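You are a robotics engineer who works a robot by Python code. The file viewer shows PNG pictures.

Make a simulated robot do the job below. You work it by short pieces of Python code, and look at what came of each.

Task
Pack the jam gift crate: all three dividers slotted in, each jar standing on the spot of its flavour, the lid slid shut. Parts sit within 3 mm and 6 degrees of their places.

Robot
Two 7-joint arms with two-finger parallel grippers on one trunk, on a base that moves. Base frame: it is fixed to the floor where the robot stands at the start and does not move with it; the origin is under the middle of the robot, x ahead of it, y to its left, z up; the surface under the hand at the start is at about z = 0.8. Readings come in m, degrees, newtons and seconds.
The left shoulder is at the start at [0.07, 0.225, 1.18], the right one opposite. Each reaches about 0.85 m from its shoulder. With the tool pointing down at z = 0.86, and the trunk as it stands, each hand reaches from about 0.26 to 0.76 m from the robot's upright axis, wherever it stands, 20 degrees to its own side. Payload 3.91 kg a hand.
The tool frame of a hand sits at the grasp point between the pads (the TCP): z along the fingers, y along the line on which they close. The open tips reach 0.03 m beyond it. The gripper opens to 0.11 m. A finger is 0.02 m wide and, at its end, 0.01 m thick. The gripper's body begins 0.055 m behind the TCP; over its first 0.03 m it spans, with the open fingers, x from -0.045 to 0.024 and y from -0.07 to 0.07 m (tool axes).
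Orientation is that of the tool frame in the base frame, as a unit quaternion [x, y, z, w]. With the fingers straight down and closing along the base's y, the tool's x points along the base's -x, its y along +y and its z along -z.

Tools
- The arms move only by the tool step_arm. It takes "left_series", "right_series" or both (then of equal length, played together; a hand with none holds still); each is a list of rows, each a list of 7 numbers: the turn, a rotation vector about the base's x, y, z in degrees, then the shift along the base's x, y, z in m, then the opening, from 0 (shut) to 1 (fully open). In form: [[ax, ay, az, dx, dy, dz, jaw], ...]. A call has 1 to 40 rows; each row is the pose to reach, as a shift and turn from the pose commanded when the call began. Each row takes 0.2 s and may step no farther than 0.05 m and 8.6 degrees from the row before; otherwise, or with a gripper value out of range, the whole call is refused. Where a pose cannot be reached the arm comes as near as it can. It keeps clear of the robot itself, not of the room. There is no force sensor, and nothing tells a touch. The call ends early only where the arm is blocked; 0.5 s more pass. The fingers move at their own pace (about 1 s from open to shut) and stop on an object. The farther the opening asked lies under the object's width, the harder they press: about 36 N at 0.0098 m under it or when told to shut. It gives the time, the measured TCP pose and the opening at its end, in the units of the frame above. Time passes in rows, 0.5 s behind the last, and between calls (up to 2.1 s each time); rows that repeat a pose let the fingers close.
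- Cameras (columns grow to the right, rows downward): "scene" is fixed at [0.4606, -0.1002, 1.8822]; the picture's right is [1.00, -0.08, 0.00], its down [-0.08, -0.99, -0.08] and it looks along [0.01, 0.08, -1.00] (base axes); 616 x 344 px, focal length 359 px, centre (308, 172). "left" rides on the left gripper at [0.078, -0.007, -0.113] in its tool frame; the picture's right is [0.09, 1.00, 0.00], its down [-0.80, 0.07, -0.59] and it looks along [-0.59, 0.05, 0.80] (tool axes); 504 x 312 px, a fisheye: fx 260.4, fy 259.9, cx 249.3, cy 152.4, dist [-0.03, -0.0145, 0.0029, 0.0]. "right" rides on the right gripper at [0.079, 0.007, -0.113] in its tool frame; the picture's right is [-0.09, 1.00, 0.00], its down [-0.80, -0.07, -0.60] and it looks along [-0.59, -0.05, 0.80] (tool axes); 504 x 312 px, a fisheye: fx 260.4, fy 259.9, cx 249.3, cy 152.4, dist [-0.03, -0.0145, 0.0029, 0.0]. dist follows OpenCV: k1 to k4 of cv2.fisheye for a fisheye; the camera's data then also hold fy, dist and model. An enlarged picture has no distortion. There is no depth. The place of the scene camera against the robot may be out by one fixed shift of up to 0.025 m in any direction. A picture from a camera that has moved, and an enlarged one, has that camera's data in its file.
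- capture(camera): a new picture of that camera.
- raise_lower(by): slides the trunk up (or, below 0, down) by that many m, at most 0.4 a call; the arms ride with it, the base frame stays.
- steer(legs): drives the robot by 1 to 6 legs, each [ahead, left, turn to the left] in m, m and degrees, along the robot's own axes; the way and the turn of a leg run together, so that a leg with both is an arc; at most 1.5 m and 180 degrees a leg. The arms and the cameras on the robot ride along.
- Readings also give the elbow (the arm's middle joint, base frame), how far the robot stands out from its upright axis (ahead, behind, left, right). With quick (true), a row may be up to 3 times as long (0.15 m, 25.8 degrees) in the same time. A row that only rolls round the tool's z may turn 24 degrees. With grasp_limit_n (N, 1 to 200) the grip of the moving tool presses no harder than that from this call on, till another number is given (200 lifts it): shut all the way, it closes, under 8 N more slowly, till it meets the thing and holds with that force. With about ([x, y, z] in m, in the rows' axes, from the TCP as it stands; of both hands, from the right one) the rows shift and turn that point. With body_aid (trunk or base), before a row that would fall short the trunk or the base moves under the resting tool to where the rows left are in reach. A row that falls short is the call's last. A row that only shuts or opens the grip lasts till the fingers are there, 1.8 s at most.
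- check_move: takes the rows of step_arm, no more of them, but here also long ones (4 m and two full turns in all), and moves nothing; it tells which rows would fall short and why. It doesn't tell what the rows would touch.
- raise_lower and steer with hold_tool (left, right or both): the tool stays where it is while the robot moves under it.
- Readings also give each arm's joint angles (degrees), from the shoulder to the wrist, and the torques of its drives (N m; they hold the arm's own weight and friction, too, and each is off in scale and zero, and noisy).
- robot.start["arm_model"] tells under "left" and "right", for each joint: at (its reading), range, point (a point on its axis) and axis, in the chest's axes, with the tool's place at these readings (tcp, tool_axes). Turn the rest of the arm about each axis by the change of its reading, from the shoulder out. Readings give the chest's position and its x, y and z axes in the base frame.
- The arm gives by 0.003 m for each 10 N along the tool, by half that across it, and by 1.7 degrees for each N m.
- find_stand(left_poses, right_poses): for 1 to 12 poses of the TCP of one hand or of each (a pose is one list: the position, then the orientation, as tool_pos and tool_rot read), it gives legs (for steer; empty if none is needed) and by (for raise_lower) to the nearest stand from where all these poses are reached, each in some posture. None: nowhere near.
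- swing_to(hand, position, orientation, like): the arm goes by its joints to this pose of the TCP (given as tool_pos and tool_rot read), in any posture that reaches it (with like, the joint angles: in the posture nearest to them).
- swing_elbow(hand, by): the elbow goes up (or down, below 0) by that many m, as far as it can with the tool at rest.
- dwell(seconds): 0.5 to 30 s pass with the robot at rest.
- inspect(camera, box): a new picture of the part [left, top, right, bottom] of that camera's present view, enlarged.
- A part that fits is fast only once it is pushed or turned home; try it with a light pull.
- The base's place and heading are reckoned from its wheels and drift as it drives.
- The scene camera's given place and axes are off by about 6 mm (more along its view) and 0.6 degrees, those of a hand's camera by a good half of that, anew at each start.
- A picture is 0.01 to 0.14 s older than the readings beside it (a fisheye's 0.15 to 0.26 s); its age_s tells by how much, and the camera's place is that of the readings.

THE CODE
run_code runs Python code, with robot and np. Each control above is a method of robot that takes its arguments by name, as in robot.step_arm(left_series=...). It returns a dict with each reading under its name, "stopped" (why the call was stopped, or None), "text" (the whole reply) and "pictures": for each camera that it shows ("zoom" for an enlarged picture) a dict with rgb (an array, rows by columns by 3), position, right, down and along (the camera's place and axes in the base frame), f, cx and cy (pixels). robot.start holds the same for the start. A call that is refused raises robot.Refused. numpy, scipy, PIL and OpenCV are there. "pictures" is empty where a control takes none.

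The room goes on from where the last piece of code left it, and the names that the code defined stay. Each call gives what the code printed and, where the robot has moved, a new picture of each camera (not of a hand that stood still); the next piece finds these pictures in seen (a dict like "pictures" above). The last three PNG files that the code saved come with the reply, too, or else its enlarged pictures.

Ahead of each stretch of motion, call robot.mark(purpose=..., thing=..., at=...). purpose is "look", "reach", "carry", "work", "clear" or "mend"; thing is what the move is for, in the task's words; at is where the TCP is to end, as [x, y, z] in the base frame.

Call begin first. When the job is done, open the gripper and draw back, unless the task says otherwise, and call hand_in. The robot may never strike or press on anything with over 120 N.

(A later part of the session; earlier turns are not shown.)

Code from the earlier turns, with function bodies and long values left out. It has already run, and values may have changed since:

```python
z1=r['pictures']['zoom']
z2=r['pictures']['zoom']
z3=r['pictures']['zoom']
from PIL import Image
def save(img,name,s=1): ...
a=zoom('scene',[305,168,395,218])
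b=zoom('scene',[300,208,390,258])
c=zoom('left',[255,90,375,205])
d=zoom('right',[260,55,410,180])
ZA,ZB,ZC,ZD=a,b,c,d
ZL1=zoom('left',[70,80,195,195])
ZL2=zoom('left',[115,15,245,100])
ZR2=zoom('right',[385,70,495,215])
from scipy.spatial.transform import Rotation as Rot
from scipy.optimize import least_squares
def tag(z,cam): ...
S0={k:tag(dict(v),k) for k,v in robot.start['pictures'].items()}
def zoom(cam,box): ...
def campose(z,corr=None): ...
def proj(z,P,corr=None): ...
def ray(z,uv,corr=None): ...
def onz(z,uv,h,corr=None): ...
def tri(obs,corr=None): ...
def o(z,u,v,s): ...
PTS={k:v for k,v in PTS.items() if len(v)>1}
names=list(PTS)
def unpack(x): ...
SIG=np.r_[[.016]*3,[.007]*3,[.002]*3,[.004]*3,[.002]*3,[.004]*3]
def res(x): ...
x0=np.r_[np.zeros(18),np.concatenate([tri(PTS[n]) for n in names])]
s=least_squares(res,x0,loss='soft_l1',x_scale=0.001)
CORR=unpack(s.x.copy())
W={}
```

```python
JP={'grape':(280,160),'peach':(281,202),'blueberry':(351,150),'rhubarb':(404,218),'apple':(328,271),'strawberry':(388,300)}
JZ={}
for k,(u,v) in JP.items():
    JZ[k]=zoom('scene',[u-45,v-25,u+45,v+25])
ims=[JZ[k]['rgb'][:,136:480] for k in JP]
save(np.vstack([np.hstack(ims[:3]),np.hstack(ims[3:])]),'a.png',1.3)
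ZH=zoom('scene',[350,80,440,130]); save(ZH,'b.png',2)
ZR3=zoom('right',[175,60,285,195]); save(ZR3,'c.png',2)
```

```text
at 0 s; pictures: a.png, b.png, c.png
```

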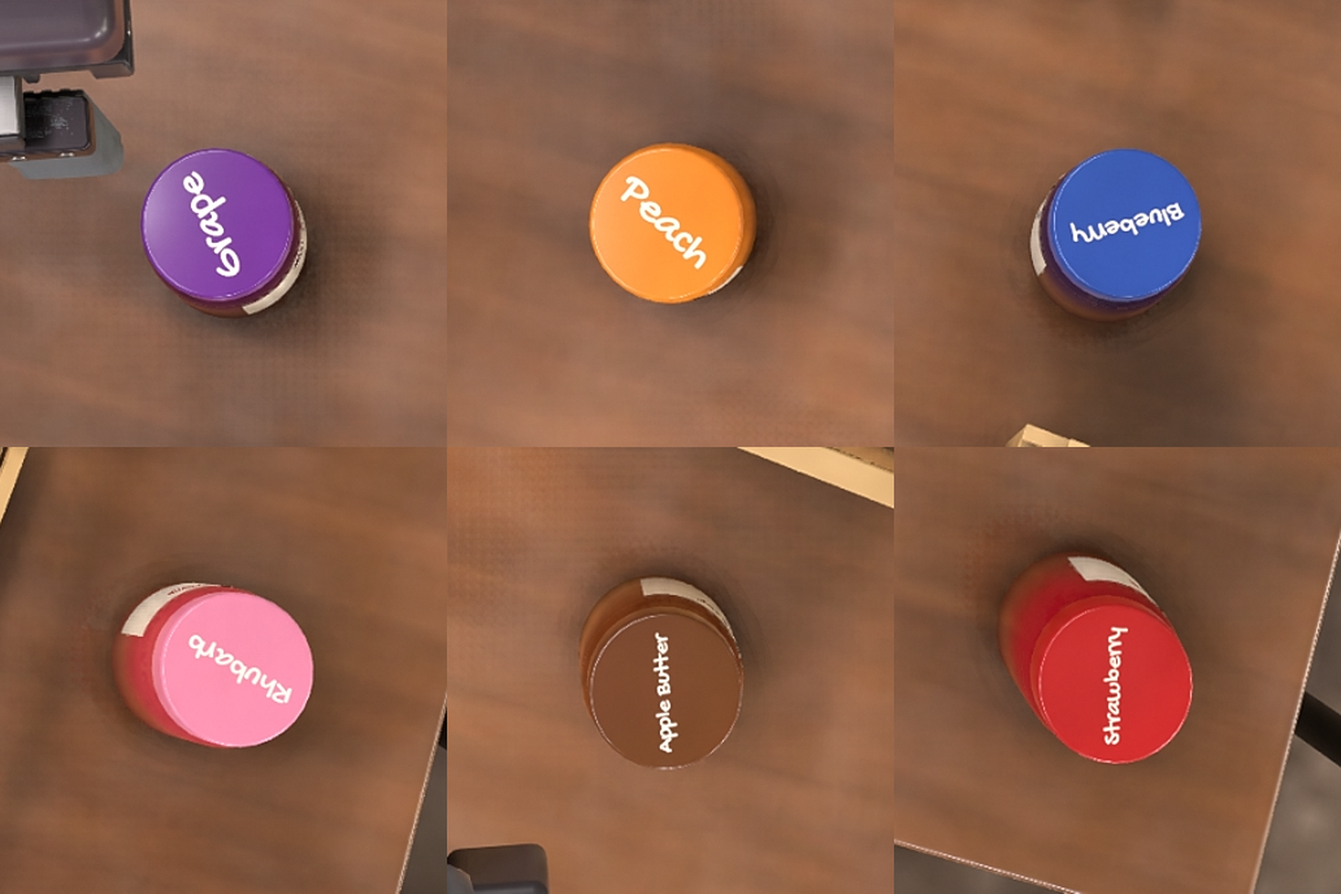

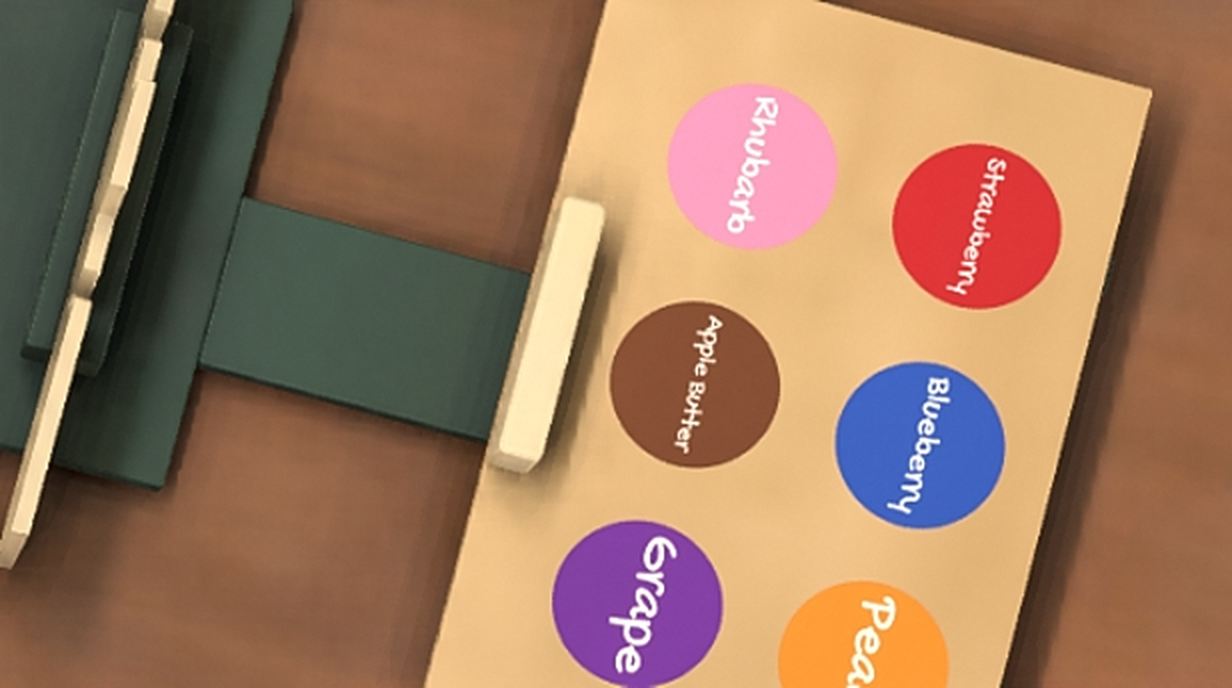

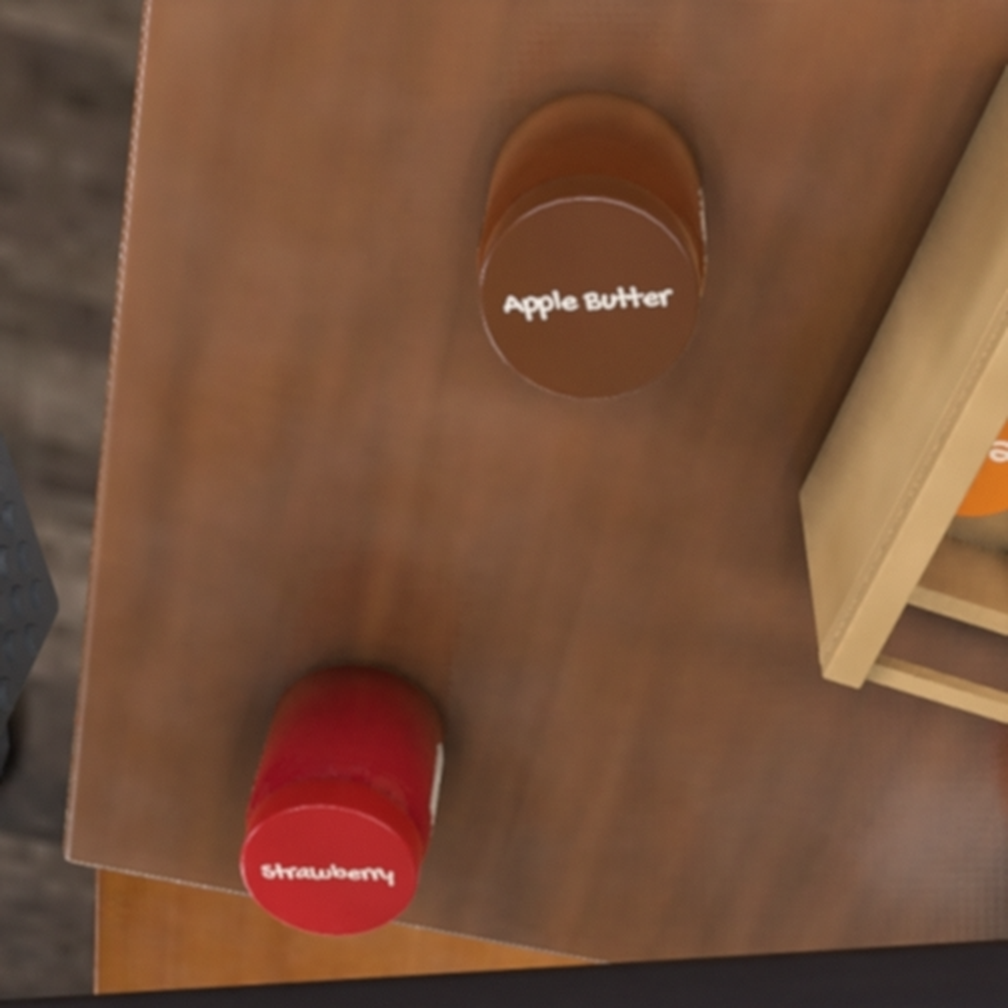

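```python
jc={'grape':(217,224),'peach':(666,225),'blueberry':(1126,224),'rhubarb':(237,668),'apple':(667,691),'strawberry':(1116,686)}
JAR={}
for i,(k,(U,V)) in enumerate(jc.items()):
    uv=np.array([U/1.3-344*(i%3)+136,V/1.3-344*(i//3)])
    JAR[k]=onz(JZ[k],uv,0.856); print(k,JAR[k])
    if k=='apple': print(tri([(JZ[k],uv),o(ZR3,590,299,2)]))
    if k=='strawberry': print(tri([(JZ[k],uv),o(ZR3,330,870,2)]))
    if k=='grape': print(tri([(JZ[k],uv),o(ZL2,1010,690,2.5)]))
SP={'rhubarb':o(ZA,545,305,2),'strawberry':o(ZA,801,403,2),'apple':o(ZA,449,560,2),'blueberry':o(ZB,773,112,2),'grape':o(ZB,420,957-688,2),'peach':o(ZB,677,1057-688,2)}
SPOT={k:onz(z,uv,0.797) for k,(z,uv) in SP.items()}
print(SPOT, np.mean(list(SPOT.values()),0))
for h in (0.83,0.84): print([onz(ZH,np.array(p)/2,h) for p in [(567,198),(604,208),(535,459),(498,450)]])
def Rdown(a): # tool y along heading a (deg), fingers down
    a=np.radians(a); y=np.array([np.cos(a),np.sin(a),0]); z=np.array([0,0,-1.]); return np.stack([np.cross(y,z),y,z],1)
def pose(p,R): return [float(v) for v in p]+[float(v) for v in Rot.from_matrix(R).as_quat()]
tests={'long pick':('left',[0.641,0.203,0.862],160),'long place':('left',[0.58,-0.157,0.858],154.65),
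's2 pick':('left',[0.584,0.222,0.866],160),'s place a':('left',[0.593,-0.13,0.866],64.65),'s place b':('left',[0.567,-0.184,0.866],244.65),
'lid pick':('left',[0.734,0.16,0.85],160),'lid pick up':('left',[0.734,0.16,0.95],160),'lid pre':('left',[0.40,-0.07,0.91],154.65),
'straw':('right',[*JAR['strawberry'][:2],0.87],110),'rhub':('right',[*JAR['rhubarb'][:2],0.87],110),'rhub up':('right',[*JAR['rhubarb'][:2],0.98],110),'straw up':('right',[*JAR['strawberry'][:2],0.98],110)}
for k,(h,p,a) in tests.items():
    r=robot.find_stand(**{h+'_poses':[pose(p,Rdown(a))]}); print(k,r['text'])
```

```text
grape [0.3896 0.011  0.856 ]
[0.3897 0.0114 0.8548]
peach [ 0.3846 -0.1107  0.856 ]
blueberry [0.6021 0.0242 0.856 ]
rhubarb [ 0.7386 -0.1819  0.856 ]
apple [ 0.5037 -0.3209  0.856 ]
[ 0.5037 -0.3211  0.8547]
strawberry [ 0.6663 -0.412   0.856 ]
[ 0.6665 -0.4119  0.8549]
{'rhubarb': array([ 0.5779, -0.0892,  0.797 ]), 'strawberry': array([ 0.6328, -0.1152,  0.797 ]), 'apple': array([ 0.552 , -0.1439,  0.797 ]), 'blueberry': array([ 0.6066, -0.17  ,  0.797 ]), 'grape': array([ 0.5259, -0.1984,  0.797 ]), 'peach': array([ 0.5806, -0.2245,  0.797 ])} [ 0.5793 -0.1569  0.797 ]
[array([0.7386, 0.1871, 0.83  ]), array([0.7465, 0.1842, 0.83  ]), array([0.7262, 0.1295, 0.83  ]), array([0.7183, 0.1321, 0.83  ])]
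[array([0.7361, 0.1843, 0.84  ]), array([0.7439, 0.1814, 0.84  ]), array([0.7238, 0.1272, 0.84  ]), array([0.7159, 0.1298, 0.84  ])]
long pick legs: [[0.075, 0.0, 0.0]]
by: 0.0
long place legs: [[0.075, 0.0, 0.0], [0.0, 0.0, -15.0]]
by: -0.1
s2 pick legs: []
by: 0.0
s place a legs: [[0.075, 0.0, 0.0], [0.0, 0.0, -15.0]]
by: 0.0
s place b legs: [[0.075, 0.0, 0.0], [0.0, 0.0, -15.0]]
by: -0.1
lid pick legs: [[0.225, 0.075, 0.0]]
by: 0.0
lid pick up legs: [[0.15, 0.075, 0.0]]
by: 0.0
lid pre legs: []
by: 0.0
straw legs: [[0.075, 0.0, 0.0], [0.0, 0.0, 15.0]]
by: 0.0
rhub legs: [[0.15, 0.075, 0.0]]
by: 0.0
rhub up legs: [[0.15, 0.075, 0.0]]
by: 0.0
straw up legs: [[0.15, 0.075, 0.0]]
by: 0.0
at 0 s; pictures: scene
```

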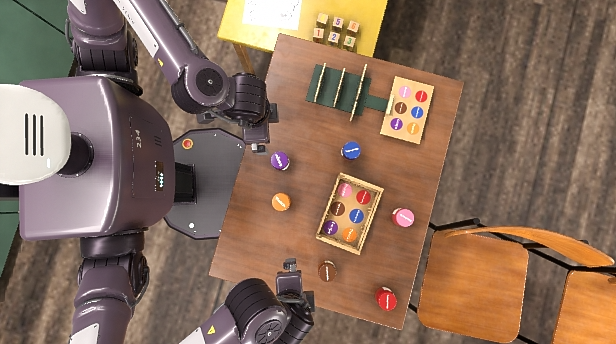

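```python
ZBs=zoom('scene',[120,110,300,300]); save(ZBs,'a.png',2)
ZT=zoom('scene',[180,0,480,170]); save(ZT,'b.png',2)
sc=S0['scene']
print('table',[onz(sc,np.array(p,float),0.792) for p in [(209,275),(278,33),(463,81),(402,329)]])
AM=robot.start['arm_model']
def fk(h,q,full=False):
    m=AM[h]; P=np.array(m['point']); A=np.array(m['axis']); A=A/np.linalg.norm(A,axis=1,keepdims=True)
    d=np.radians(np.array(q)-np.array(m['at'])); R=np.eye(3); t=np.zeros(3); pts=[];axs=[]
    for i in range(7):
        pts.append(R@P[i]+t); axs.append(R@A[i])
        Ri=Rot.from_rotvec(A[i]*d[i]).as_matrix(); t=t+R@(P[i]-Ri@P[i]); R=R@Ri
    p=R@np.array(m['tcp'])+t; Rt=R@np.array(m['tool_axes']).T
    return (p,Rt,np.array(pts),np.array(axs)) if full else (p,Rt)
print(fk('left',AM['left']['at']))
allL=[pose([0.641,0.203,0.862],Rdown(160)),pose([0.579,-0.157,0.858],Rdown(154.65)),pose([0.731,0.157,0.85],Rdown(160)),pose([0.731,0.157,0.95],Rdown(160)),pose([0.40,-0.07,0.91],Rdown(154.65)),pose([0.566,-0.184,0.866],Rdown(64.65)),pose([0.39,0.011,0.87],Rdown(110))]
allR=[pose([*JAR['strawberry'][:2],0.87],Rdown(110)),pose([*JAR['rhubarb'][:2],0.87],Rdown(110)),pose([*JAR['rhubarb'][:2],0.98],Rdown(110)),pose([*JAR['peach'][:2],0.87],Rdown(110)),pose([*SPOT['strawberry'][:2],0.87],Rdown(110))]
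print(robot.find_stand(left_poses=allL,right_poses=allR)['text'])
```

```text
table [array([ 0.1499, -0.3124,  0.792 ]), array([0.409 , 0.4222, 0.792 ]), array([0.9755, 0.2229, 0.792 ]), array([ 0.7134, -0.5127,  0.792 ])]
(array([ 0.3633,  0.0657, -0.0568]), array([[-1.    , -0.0005,  0.0049],
       [-0.0005,  1.    , -0.0005],
       [-0.0049, -0.0005, -1.    ]]))
legs: [[0.15, 0.075, 0.0], [0.0, 0.0, -15.0]]
by: 0.0
at 0 s; pictures: scene, a.png, b.png
```

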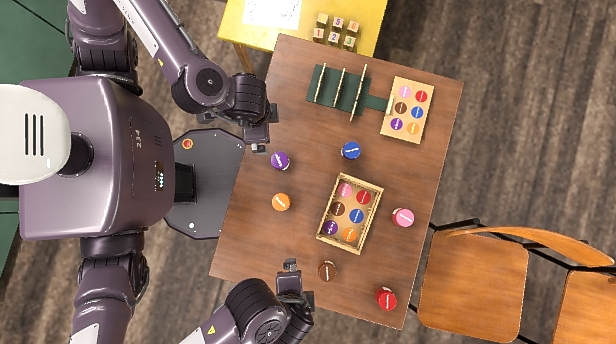

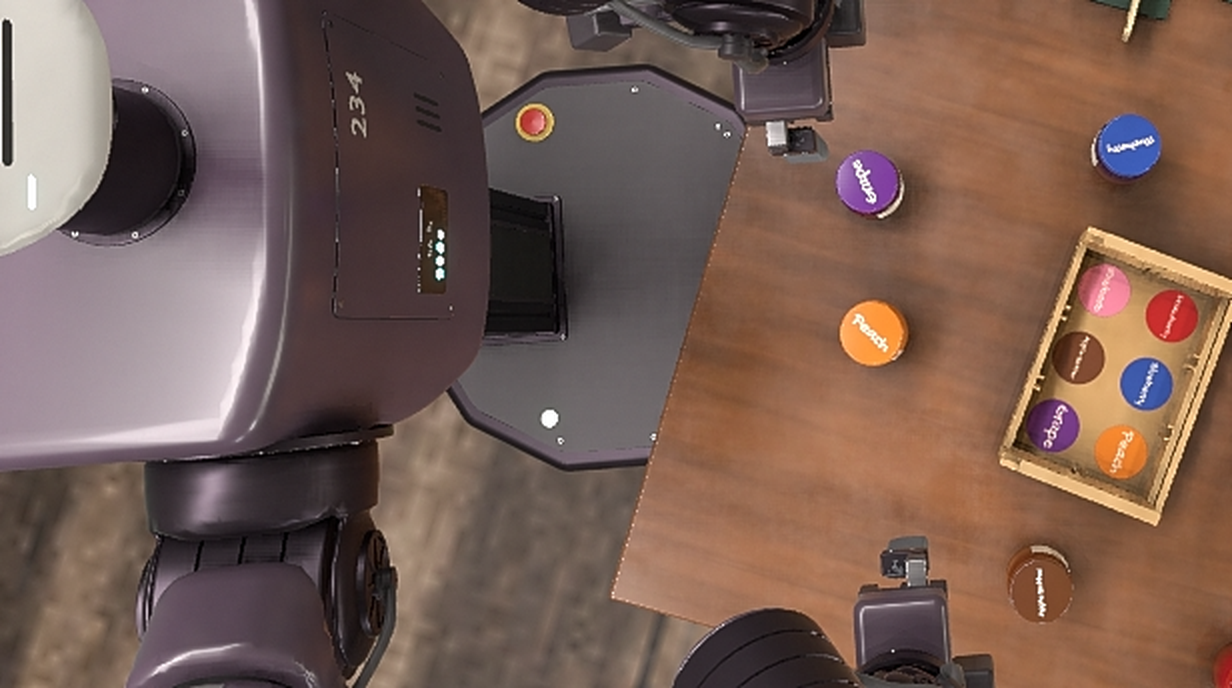

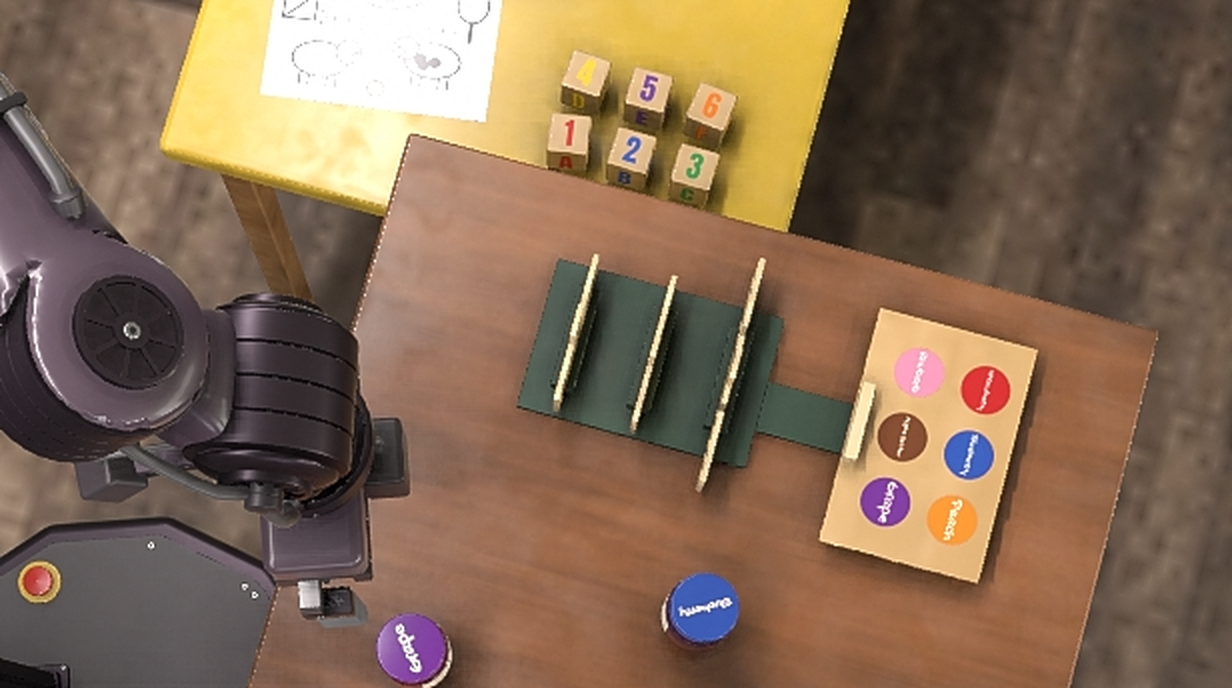

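```python
def tool(r,h): return np.array(r[h+'_tool_pos']),Rot.from_quat(r[h+'_tool_rot']).as_matrix()
tp,tR=tool(robot.start,'left')
def onplane(z,uv,p0,n,corr=None):
    p,d=ray(z,uv,corr); return p+d*(np.dot(p0-p,n)/np.dot(d,n))
print('pad corners')
for uv in [(800,352),(723,577),(955,1105),(1225,1120)]:
    print(tR.T@(onplane(ZC,np.array(uv)/2.5,tp+tR@[0,0.055,0],tR[:,1])-tp))
print('side')
for uv in [(800,352),(852,349),(915,355),(945,380),(1000,470),(1060,570),(1110,590),(1170,600),(1215,660),(1258,730)]:
    print(tR.T@(onplane(ZC,np.array(uv)/2.5,tp+tR@[0.010,0,0],tR[:,0])-tp))
CC=np.mean(list(SPOT.values()),0); 
vv=(SPOT['rhubarb']+SPOT['strawberry']-SPOT['grape']-SPOT['peach']); CY=np.degrees(np.arctan2(vv[1],vv[0]))-90; print(CC,CY)
def Rz(a): return Rot.from_euler('z',a,degrees=True).as_matrix()
def toC(P): return (np.asarray(P)-CC)@Rz(CY)*1000
for k in ['Rbot_no','Lbot_no','Rtop_no','Ltop_no','Rcap_no','Rcap_ni','Rcap_fo','Rcap_fi','Lcap_ni','Lcap_no']: print(k,toC(W[k]))
for k in SPOT: print(k,toC(SPOT[k]))
print('rail top inner R',toC(tri([o(ZL1,247,811,2.5),o(ZD,142,892,2.5)])))
print('rail top outer R',toC(tri([o(ZL1,243,826,2.5),o(ZD,134,911,2.5)])))
print('near wall top outer R',toC(tri([o(ZL1,426,319,2.5),o(ZD,338,388,2.5)])))
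for h in (0.869,0.872,0.875,0.878): print(h,[toC(onz(z,uv,h)) for z,uv in (o(ZA,1031,330,2),o(ZA,1055,336,2),o(ZA,910,650,2),o(ZA,936,655,2))])
for h in (0.832,0.837): print(h,[toC(onz(z,uv,h)) for z,uv in (o(ZA,992,332,2),o(ZA,1015,338,2),o(ZA,455,127,2),o(ZA,481,134,2))])
```

```text
pad corners
[0.0088 0.055  0.0278]
[-0.0093  0.055   0.0281]
[-0.0097  0.055  -0.0218]
[ 0.0081  0.055  -0.0395]
side
[0.01   0.054  0.0255]
[0.01   0.0577 0.0265]
[0.01   0.0618 0.0263]
[0.01   0.0628 0.0232]
[0.01   0.0625 0.0122]
[0.01   0.0622 0.0014]
[ 0.01    0.0644 -0.0003]
[ 0.01    0.0677 -0.0009]
[ 0.01    0.0678 -0.0066]
[ 0.01    0.0675 -0.0129]
[ 0.5793 -0.1569  0.797 ] -25.49063659904074
Rbot_no [-64.2817 -97.768   -5.7226]
Lbot_no [-64.4457  98.5098  -4.5832]
Rtop_no [-64.282  -99.1716  74.6421]
Ltop_no [-64.817   98.4447  77.4764]
Rcap_no [-50.2257 -98.5728  80.9332]
Rcap_ni [-50.4538 -89.4907  80.2617]
Rcap_fo [ 64.4693 -98.4795  81.4589]
Rcap_fi [ 64.318  -88.8582  81.2812]
Lcap_ni [-49.8614  89.0203  79.9162]
Lcap_no [-50.8359  98.288   82.3482]
rhubarb [-30.3581  60.4664   0.    ]
strawberry [30.3497 60.6388  0.    ]
apple [-30.2277  -0.0219   0.    ]
blueberry [30.2446 -0.1283  0.    ]
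grape [-30.3029 -60.4974   0.    ]
peach [ 30.2944 -60.4576   0.    ]
rail top inner R [ 57.9123 -86.7393  77.6381]
rail top outer R [ 63.2758 -86.6873  78.2432]
near wall top outer R [-64.9967 -87.4152  34.0883]
0.869 [array([59.5429, 87.7197, 72.    ]), array([64.6204, 88.3502, 72.    ]), array([59.1273, 16.7321, 72.    ]), array([64.494 , 17.7086, 72.    ])]
0.872 [array([59.009 , 87.4473, 75.    ]), array([64.0716, 88.0759, 75.    ]), array([58.5946, 16.6682, 75.    ]), array([63.9456, 17.6418, 75.    ])]
0.875 [array([58.4751, 87.175 , 78.    ]), array([63.5228, 87.8017, 78.    ]), array([58.062 , 16.6042, 78.    ]), array([63.3971, 17.575 , 78.    ])]
0.878 [array([57.9412, 86.9026, 81.    ]), array([62.974 , 87.5275, 81.    ]), array([57.5293, 16.5403, 81.    ]), array([62.8487, 17.5082, 81.    ])]
0.832 [array([58.4527, 87.6481, 35.    ]), array([63.5142, 88.2241, 35.    ]), array([-65.005 ,  87.2824,  35.    ]), array([-59.2322,  87.8919,  35.    ])]
0.837 [array([57.5991, 87.2104, 40.    ]), array([62.6367, 87.7837, 40.    ]), array([-65.2755,  86.8464,  40.    ]), array([-59.53  ,  87.4529,  40.    ])]
at 0 s; pictures: none, as the robot has not moved
```

```python
def C2W(u,v,z=0): return CC+Rz(CY)@np.array([u,v,z])/1000
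def rowsfor(p0,R0,wps):
    return [[*map(float,Rot.from_matrix(R@R0.T).as_rotvec(degrees=True)),*map(float,np.array(p)-p0),float(j)] for p,R,j in wps]
def test_stand(bx,by,bh,h,seq):
    p0,R0=tool(robot.start,h); B=Rz(bh)
    w=[(B.T@(np.array(p)-[bx,by,0]),B.T@(Rdown(a) if np.isscalar(a) else a),1) for p,a in seq]
    return robot.check_move(**{h+'_series':rowsfor(p0,R0,w)})
def up(p,z): return [p[0],p[1],z]
L,S2,S1=[0.641,0.203],[0.584,0.222],[0.528,0.243]
seqL=[(up(L,.95),160),(up(L,.862),160),(up(L,.96),160),(up(CC,.96),154.5),(up(CC,.858),154.5),(up(CC,.95),154.5),(up(S2,.95),160),(up(S2,.866),160),(up(S2,.96),160),
 (up(C2W(0,30),.96),64.5),(up(C2W(0,30),.865),64.5),(up(C2W(0,30),.96),64.5)]
seqL2=seqL[:9]+[(up(C2W(0,30),.96),244.5),(up(C2W(0,30),.865),244.5),(up(C2W(0,30),.96),244.5)]
seqLid=[([0.731,0.157,.95],160),([0.731,0.157,.85],160),([0.731,0.157,.95],160),(up(C2W(-170,0),.95),154.5),(up(C2W(-170,0),.91),154.5),(up(C2W(-58,0),.91),154.5)]
for st in [(0.15,0.05,-20),(0.14,0.04,-15)]:
    for sq in (seqL,seqL2,seqLid):
        r=test_stand(*st,'left',sq); print(st,r['text'])
print(r.keys())
```

```text
(0.15, 0.05, -20) every row is in reach
(0.15, 0.05, -20) every row is in reach
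(0.15, 0.05, -20) every row is in reach
(0.14, 0.04, -15) every row is in reach
(0.14, 0.04, -15) every row is in reach
(0.14, 0.04, -15) every row is in reach
dict_keys(['stopped', 'text', 'every row is in reach', 'pictures'])
at 0 s; pictures: scene
```

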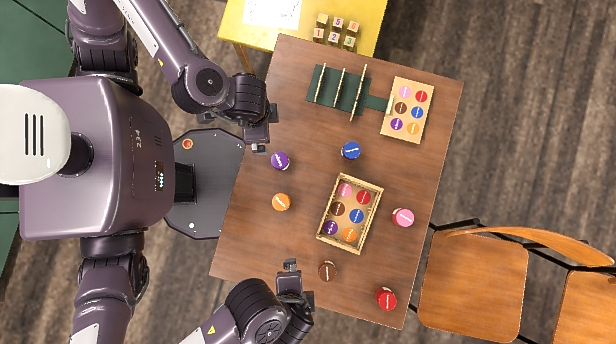

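```python
def tilt(a,t): # lean the hand by t deg toward its own +x side (about tool y)
    return Rdown(a)@Rot.from_euler('y',-t,degrees=True).as_matrix()
print(tilt(90,15)[:,2])
def jarseq(k,R): return [(up(JAR[k],.95),R),(up(JAR[k],.875),R),(up(JAR[k],.99),R),(up(SPOT[k],.99),R),(up(SPOT[k],.88),R),(up(SPOT[k],.97),R)]
st=(0.16,0.065,-16)
for nm,h,sq in [('L1','left',seqL),('L2','left',seqL2),('lid','left',seqLid),
   ('Ljars','left',jarseq('blueberry',Rdown(95))+jarseq('grape',Rdown(154.5))+jarseq('peach',tilt(199.5,-15))),
   ('Rjars','right',jarseq('apple',Rdown(109.5))+jarseq('rhubarb',Rdown(154.5))+jarseq('strawberry',tilt(109.5,15))+jarseq('peach',tilt(199.5,-15)))]:
    print(nm,test_stand(*st,h,sq)['text'])
```

```text
[ 0.2588 -0.     -0.9659]
L1 every row is in reach
L2 every row is in reach
lid every row is in reach
Ljars every row is in reach
Rjars right hand would fall short: row 4, 5, 6, 7, 8, 9, 10, 11, 12, 13, 16, 17, 18, 19, 20, 21, 22, 23, 24 (row 4: joint 1, 2, 5 at its end (1 is at the shoulder); short by 0.017 m and 0.0 degrees; another posture of the arm reaches the last pose; with body_aid the robot looks for a place from which the rows are in reach)
at 0 s; pictures: scene
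```

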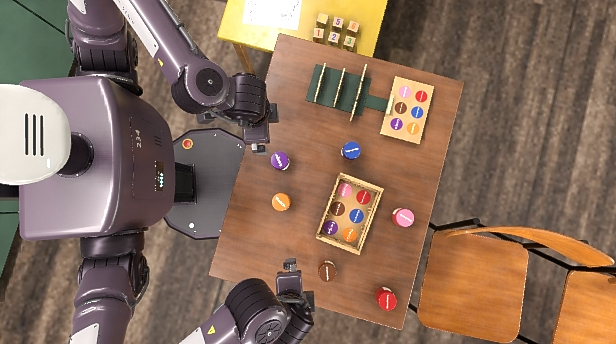

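```python
RNG=np.array(AM['left']['range'])
def ik(h,p,R,q0,w=0.0,qref=None):
    def f(q):
        pp,RR=fk(h,q); e=[(pp-p)*1000,Rot.from_matrix(RR@R.T).as_rotvec(degrees=True)*3]
        mid=RNG.mean(1); half=(RNG[:,1]-RNG[:,0])/2
        e.append(0.5*((q-mid)/half)**3 if qref is None else (q-qref)*0.003)
        return np.concatenate(e)
    s=least_squares(f,np.clip(q0,RNG[:,0]+.5,RNG[:,1]-.5),bounds=(RNG[:,0],RNG[:,1]),max_nfev=120)
    return s.x,np.linalg.norm(s.fun[:6])
def tochest(st,p,R,cz=1.18):
    B=Rz(st[2]); return B.T@(np.array(p)-[st[0],st[1],cz])-[0.003,0,0],B.T@R
rng=np.random.default_rng(0)
p,R=tochest(st,up(JAR['apple'],.95),Rdown(109.5))
sols=[]
for i in range(25):
    q,e=ik('right',p,R,rng.uniform(RNG[:,0],RNG[:,1]))
    if e<1 and not any(np.abs(q-s_).max()<15 for s_ in sols): sols.append(q); print(np.round(q),fk('right',q,True)[2][3])
seqR=jarseq('apple',Rdown(109.5))+jarseq('rhubarb',Rdown(154.5))+jarseq('strawberry',tilt(109.5,15))+jarseq('peach',tilt(199.5,-15))
for q in sols:
    print('branch',np.round(q))
    for p,R in seqR[1::3]:
        q,e=ik('right',*tochest(st,p,R),q); print('   ',np.round(q),round(e,1),fk('right',q,True)[2][3])
```

```text
[-40. 134.  31. 115. -60.  22. 112.] [ 0.2186 -0.4324  0.1548]
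[ 125.   56. -128.  113.  -75.   15.  107.] [ 0.2223 -0.4623  0.0967]
branch [-40. 134.  31. 115. -60.  22. 112.]
    [-53. 135.  31. 113. -53.  13. 112.] 0.0 [ 0.2497 -0.4299  0.1205]
    [-66. 147.  55. 115. -55.   9. 133.] 27.5 [ 0.3089 -0.3735  0.0968]
    [-66. 147.  48.  95. -37.  12.  75.] 101.5 [ 0.3089 -0.3747  0.0949]
    [-66. 147.  56. 116. -48.   7.  91.] 61.3 [ 0.3088 -0.3733  0.0971]
    [-66. 143.  32.  76. -35.  27. 101.] 0.0 [ 0.2981 -0.3955  0.0861]
    [-66. 147.  51. 111. -38.   0. 130.] 43.8 [ 0.3089 -0.3741  0.0958]
    [-66. 147.  58. 144. -65.  -6.  69.] 44.7 [ 0.3088 -0.3729  0.098 ]
    [-66. 147.  53. 110. -64.  -1.  37.] 25.3 [ 0.3089 -0.3738  0.0962]
branch [ 125.   56. -128.  113.  -75.   15.  107.]
    [ 108.   57. -121.  110.  -72.    4.  105.] 0.0 [ 0.238  -0.4666  0.0458]
    [ 108.   26. -119.  107.  -66.    9.  134.] 0.0 [ 0.3337 -0.3387  0.0765]
    [  98.   -0. -127.   46.  -68.   31.   59.] 0.0 [ 0.3649 -0.2057  0.0315]
    [ 108.   14. -119.  100.  -63.   14.   94.] 0.0 [ 0.3498 -0.2792  0.0842]
    [  93.   47. -106.   69.  -63.   10.   79.] 0.0 [ 0.2863 -0.4289  0.0068]
    [  97.   26. -108.   99.  -63.   -5.  127.] 0.0 [ 0.3427 -0.3388  0.0295]
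    [ 118.    6. -123.  140.  -65.   -1.   90.] 0.0 [ 0.3349 -0.2376  0.135 ]
    [ 112.   24. -128.  104.  -68.    2.   40.] 0.0 [ 0.3309 -0.3294  0.097 ]
at 0 s; pictures: none, as the robot has not moved
```

```python
robot.mark(purpose='reach',thing='long divider',at=[0.641,0.203,0.862])
r=robot.steer(legs=[[0.150,0.087,-16]])
print(r['text']); ST=r
```

```text
time: 2.2
left_tool_pos: [0.5345, 0.0252, 1.1212]
left_tool_rot: [0.138, 0.99, 0.001, -0.001]
left_grip_width: 0.1098
left_joint angles: [161.3, 19.1, -126.8, 119.0, -49.1, 54.0, -172.2]
left_joint torques: [10.24, 1.96, 3.36, -6.41, 0.02, 0.01, 0.06]
left_elbow: [0.4118, 0.3138, 1.4505]
right_tool_pos: [0.4795, -0.3361, 1.1218]
right_tool_rot: [0.138, 0.99, 0.0, -0.001]
right_grip_width: 0.1099
right_joint angles: [-11.6, 138.5, 27.1, 113.1, -74.7, 46.1, 136.8]
right_joint torques: [10.37, 5.66, 5.45, -5.44, -0.09, -0.1, 0.12]
right_elbow: [0.1748, -0.3729, 1.401]
trunk travel left (down, up): [-0.675, 0.265]
robot x, y, heading: [0.1647, 0.0645, -16.0]
stands out: [0.468, 0.265, 0.379, 0.498]
chest position: [0.1648, 0.0626, 1.1807]
chest axes: [[0.9622, -0.2723, -0.0032], [0.2723, 0.9622, 0.0008], [0.0029, -0.0016, 1.0]]
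at 2 s; pictures: scene, right, left
```

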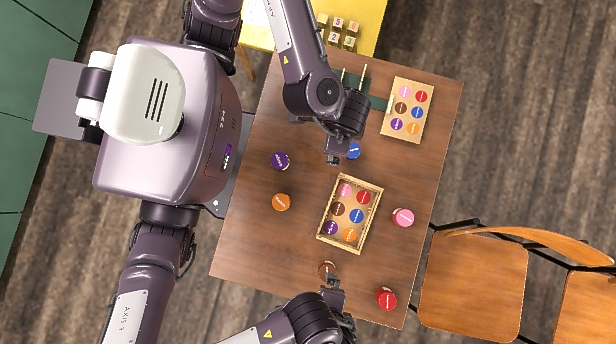

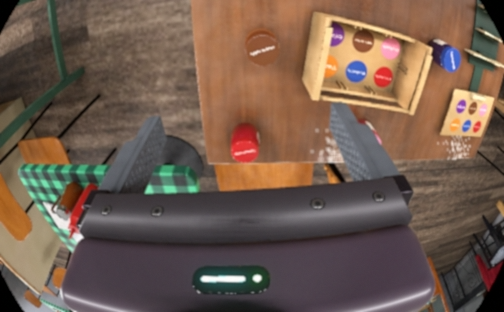

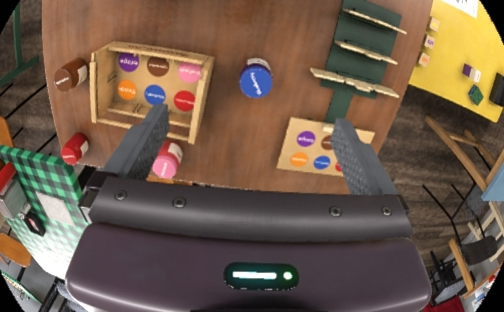

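```python
def Z(cam,box):
    z=zoom(cam,box); z['ep']=1
    if cam!='scene': z['tool']=tool(ST,cam)
    return z
B_Lc=Z('left',[85,30,220,150]); B_Lr=Z('left',[300,0,415,115]); B_Ll=Z('left',[270,100,385,185]); B_Rc=Z('right',[295,5,440,125])
B_Lb=Z('left',[215,40,295,120]); B_Ra=Z('right',[215,20,315,170])
save(B_Lc,'a.png',2.5); save(B_Lr,'b.png',2.5); save(B_Rc,'c.png',2.5)
print(B_Lc['position'],seen['left']['position'])
```

```text
[0.4566 0.0403 1.233 ] [0.4566 0.0403 1.233 ]
at 2 s; pictures: a.png, b.png, c.png
```

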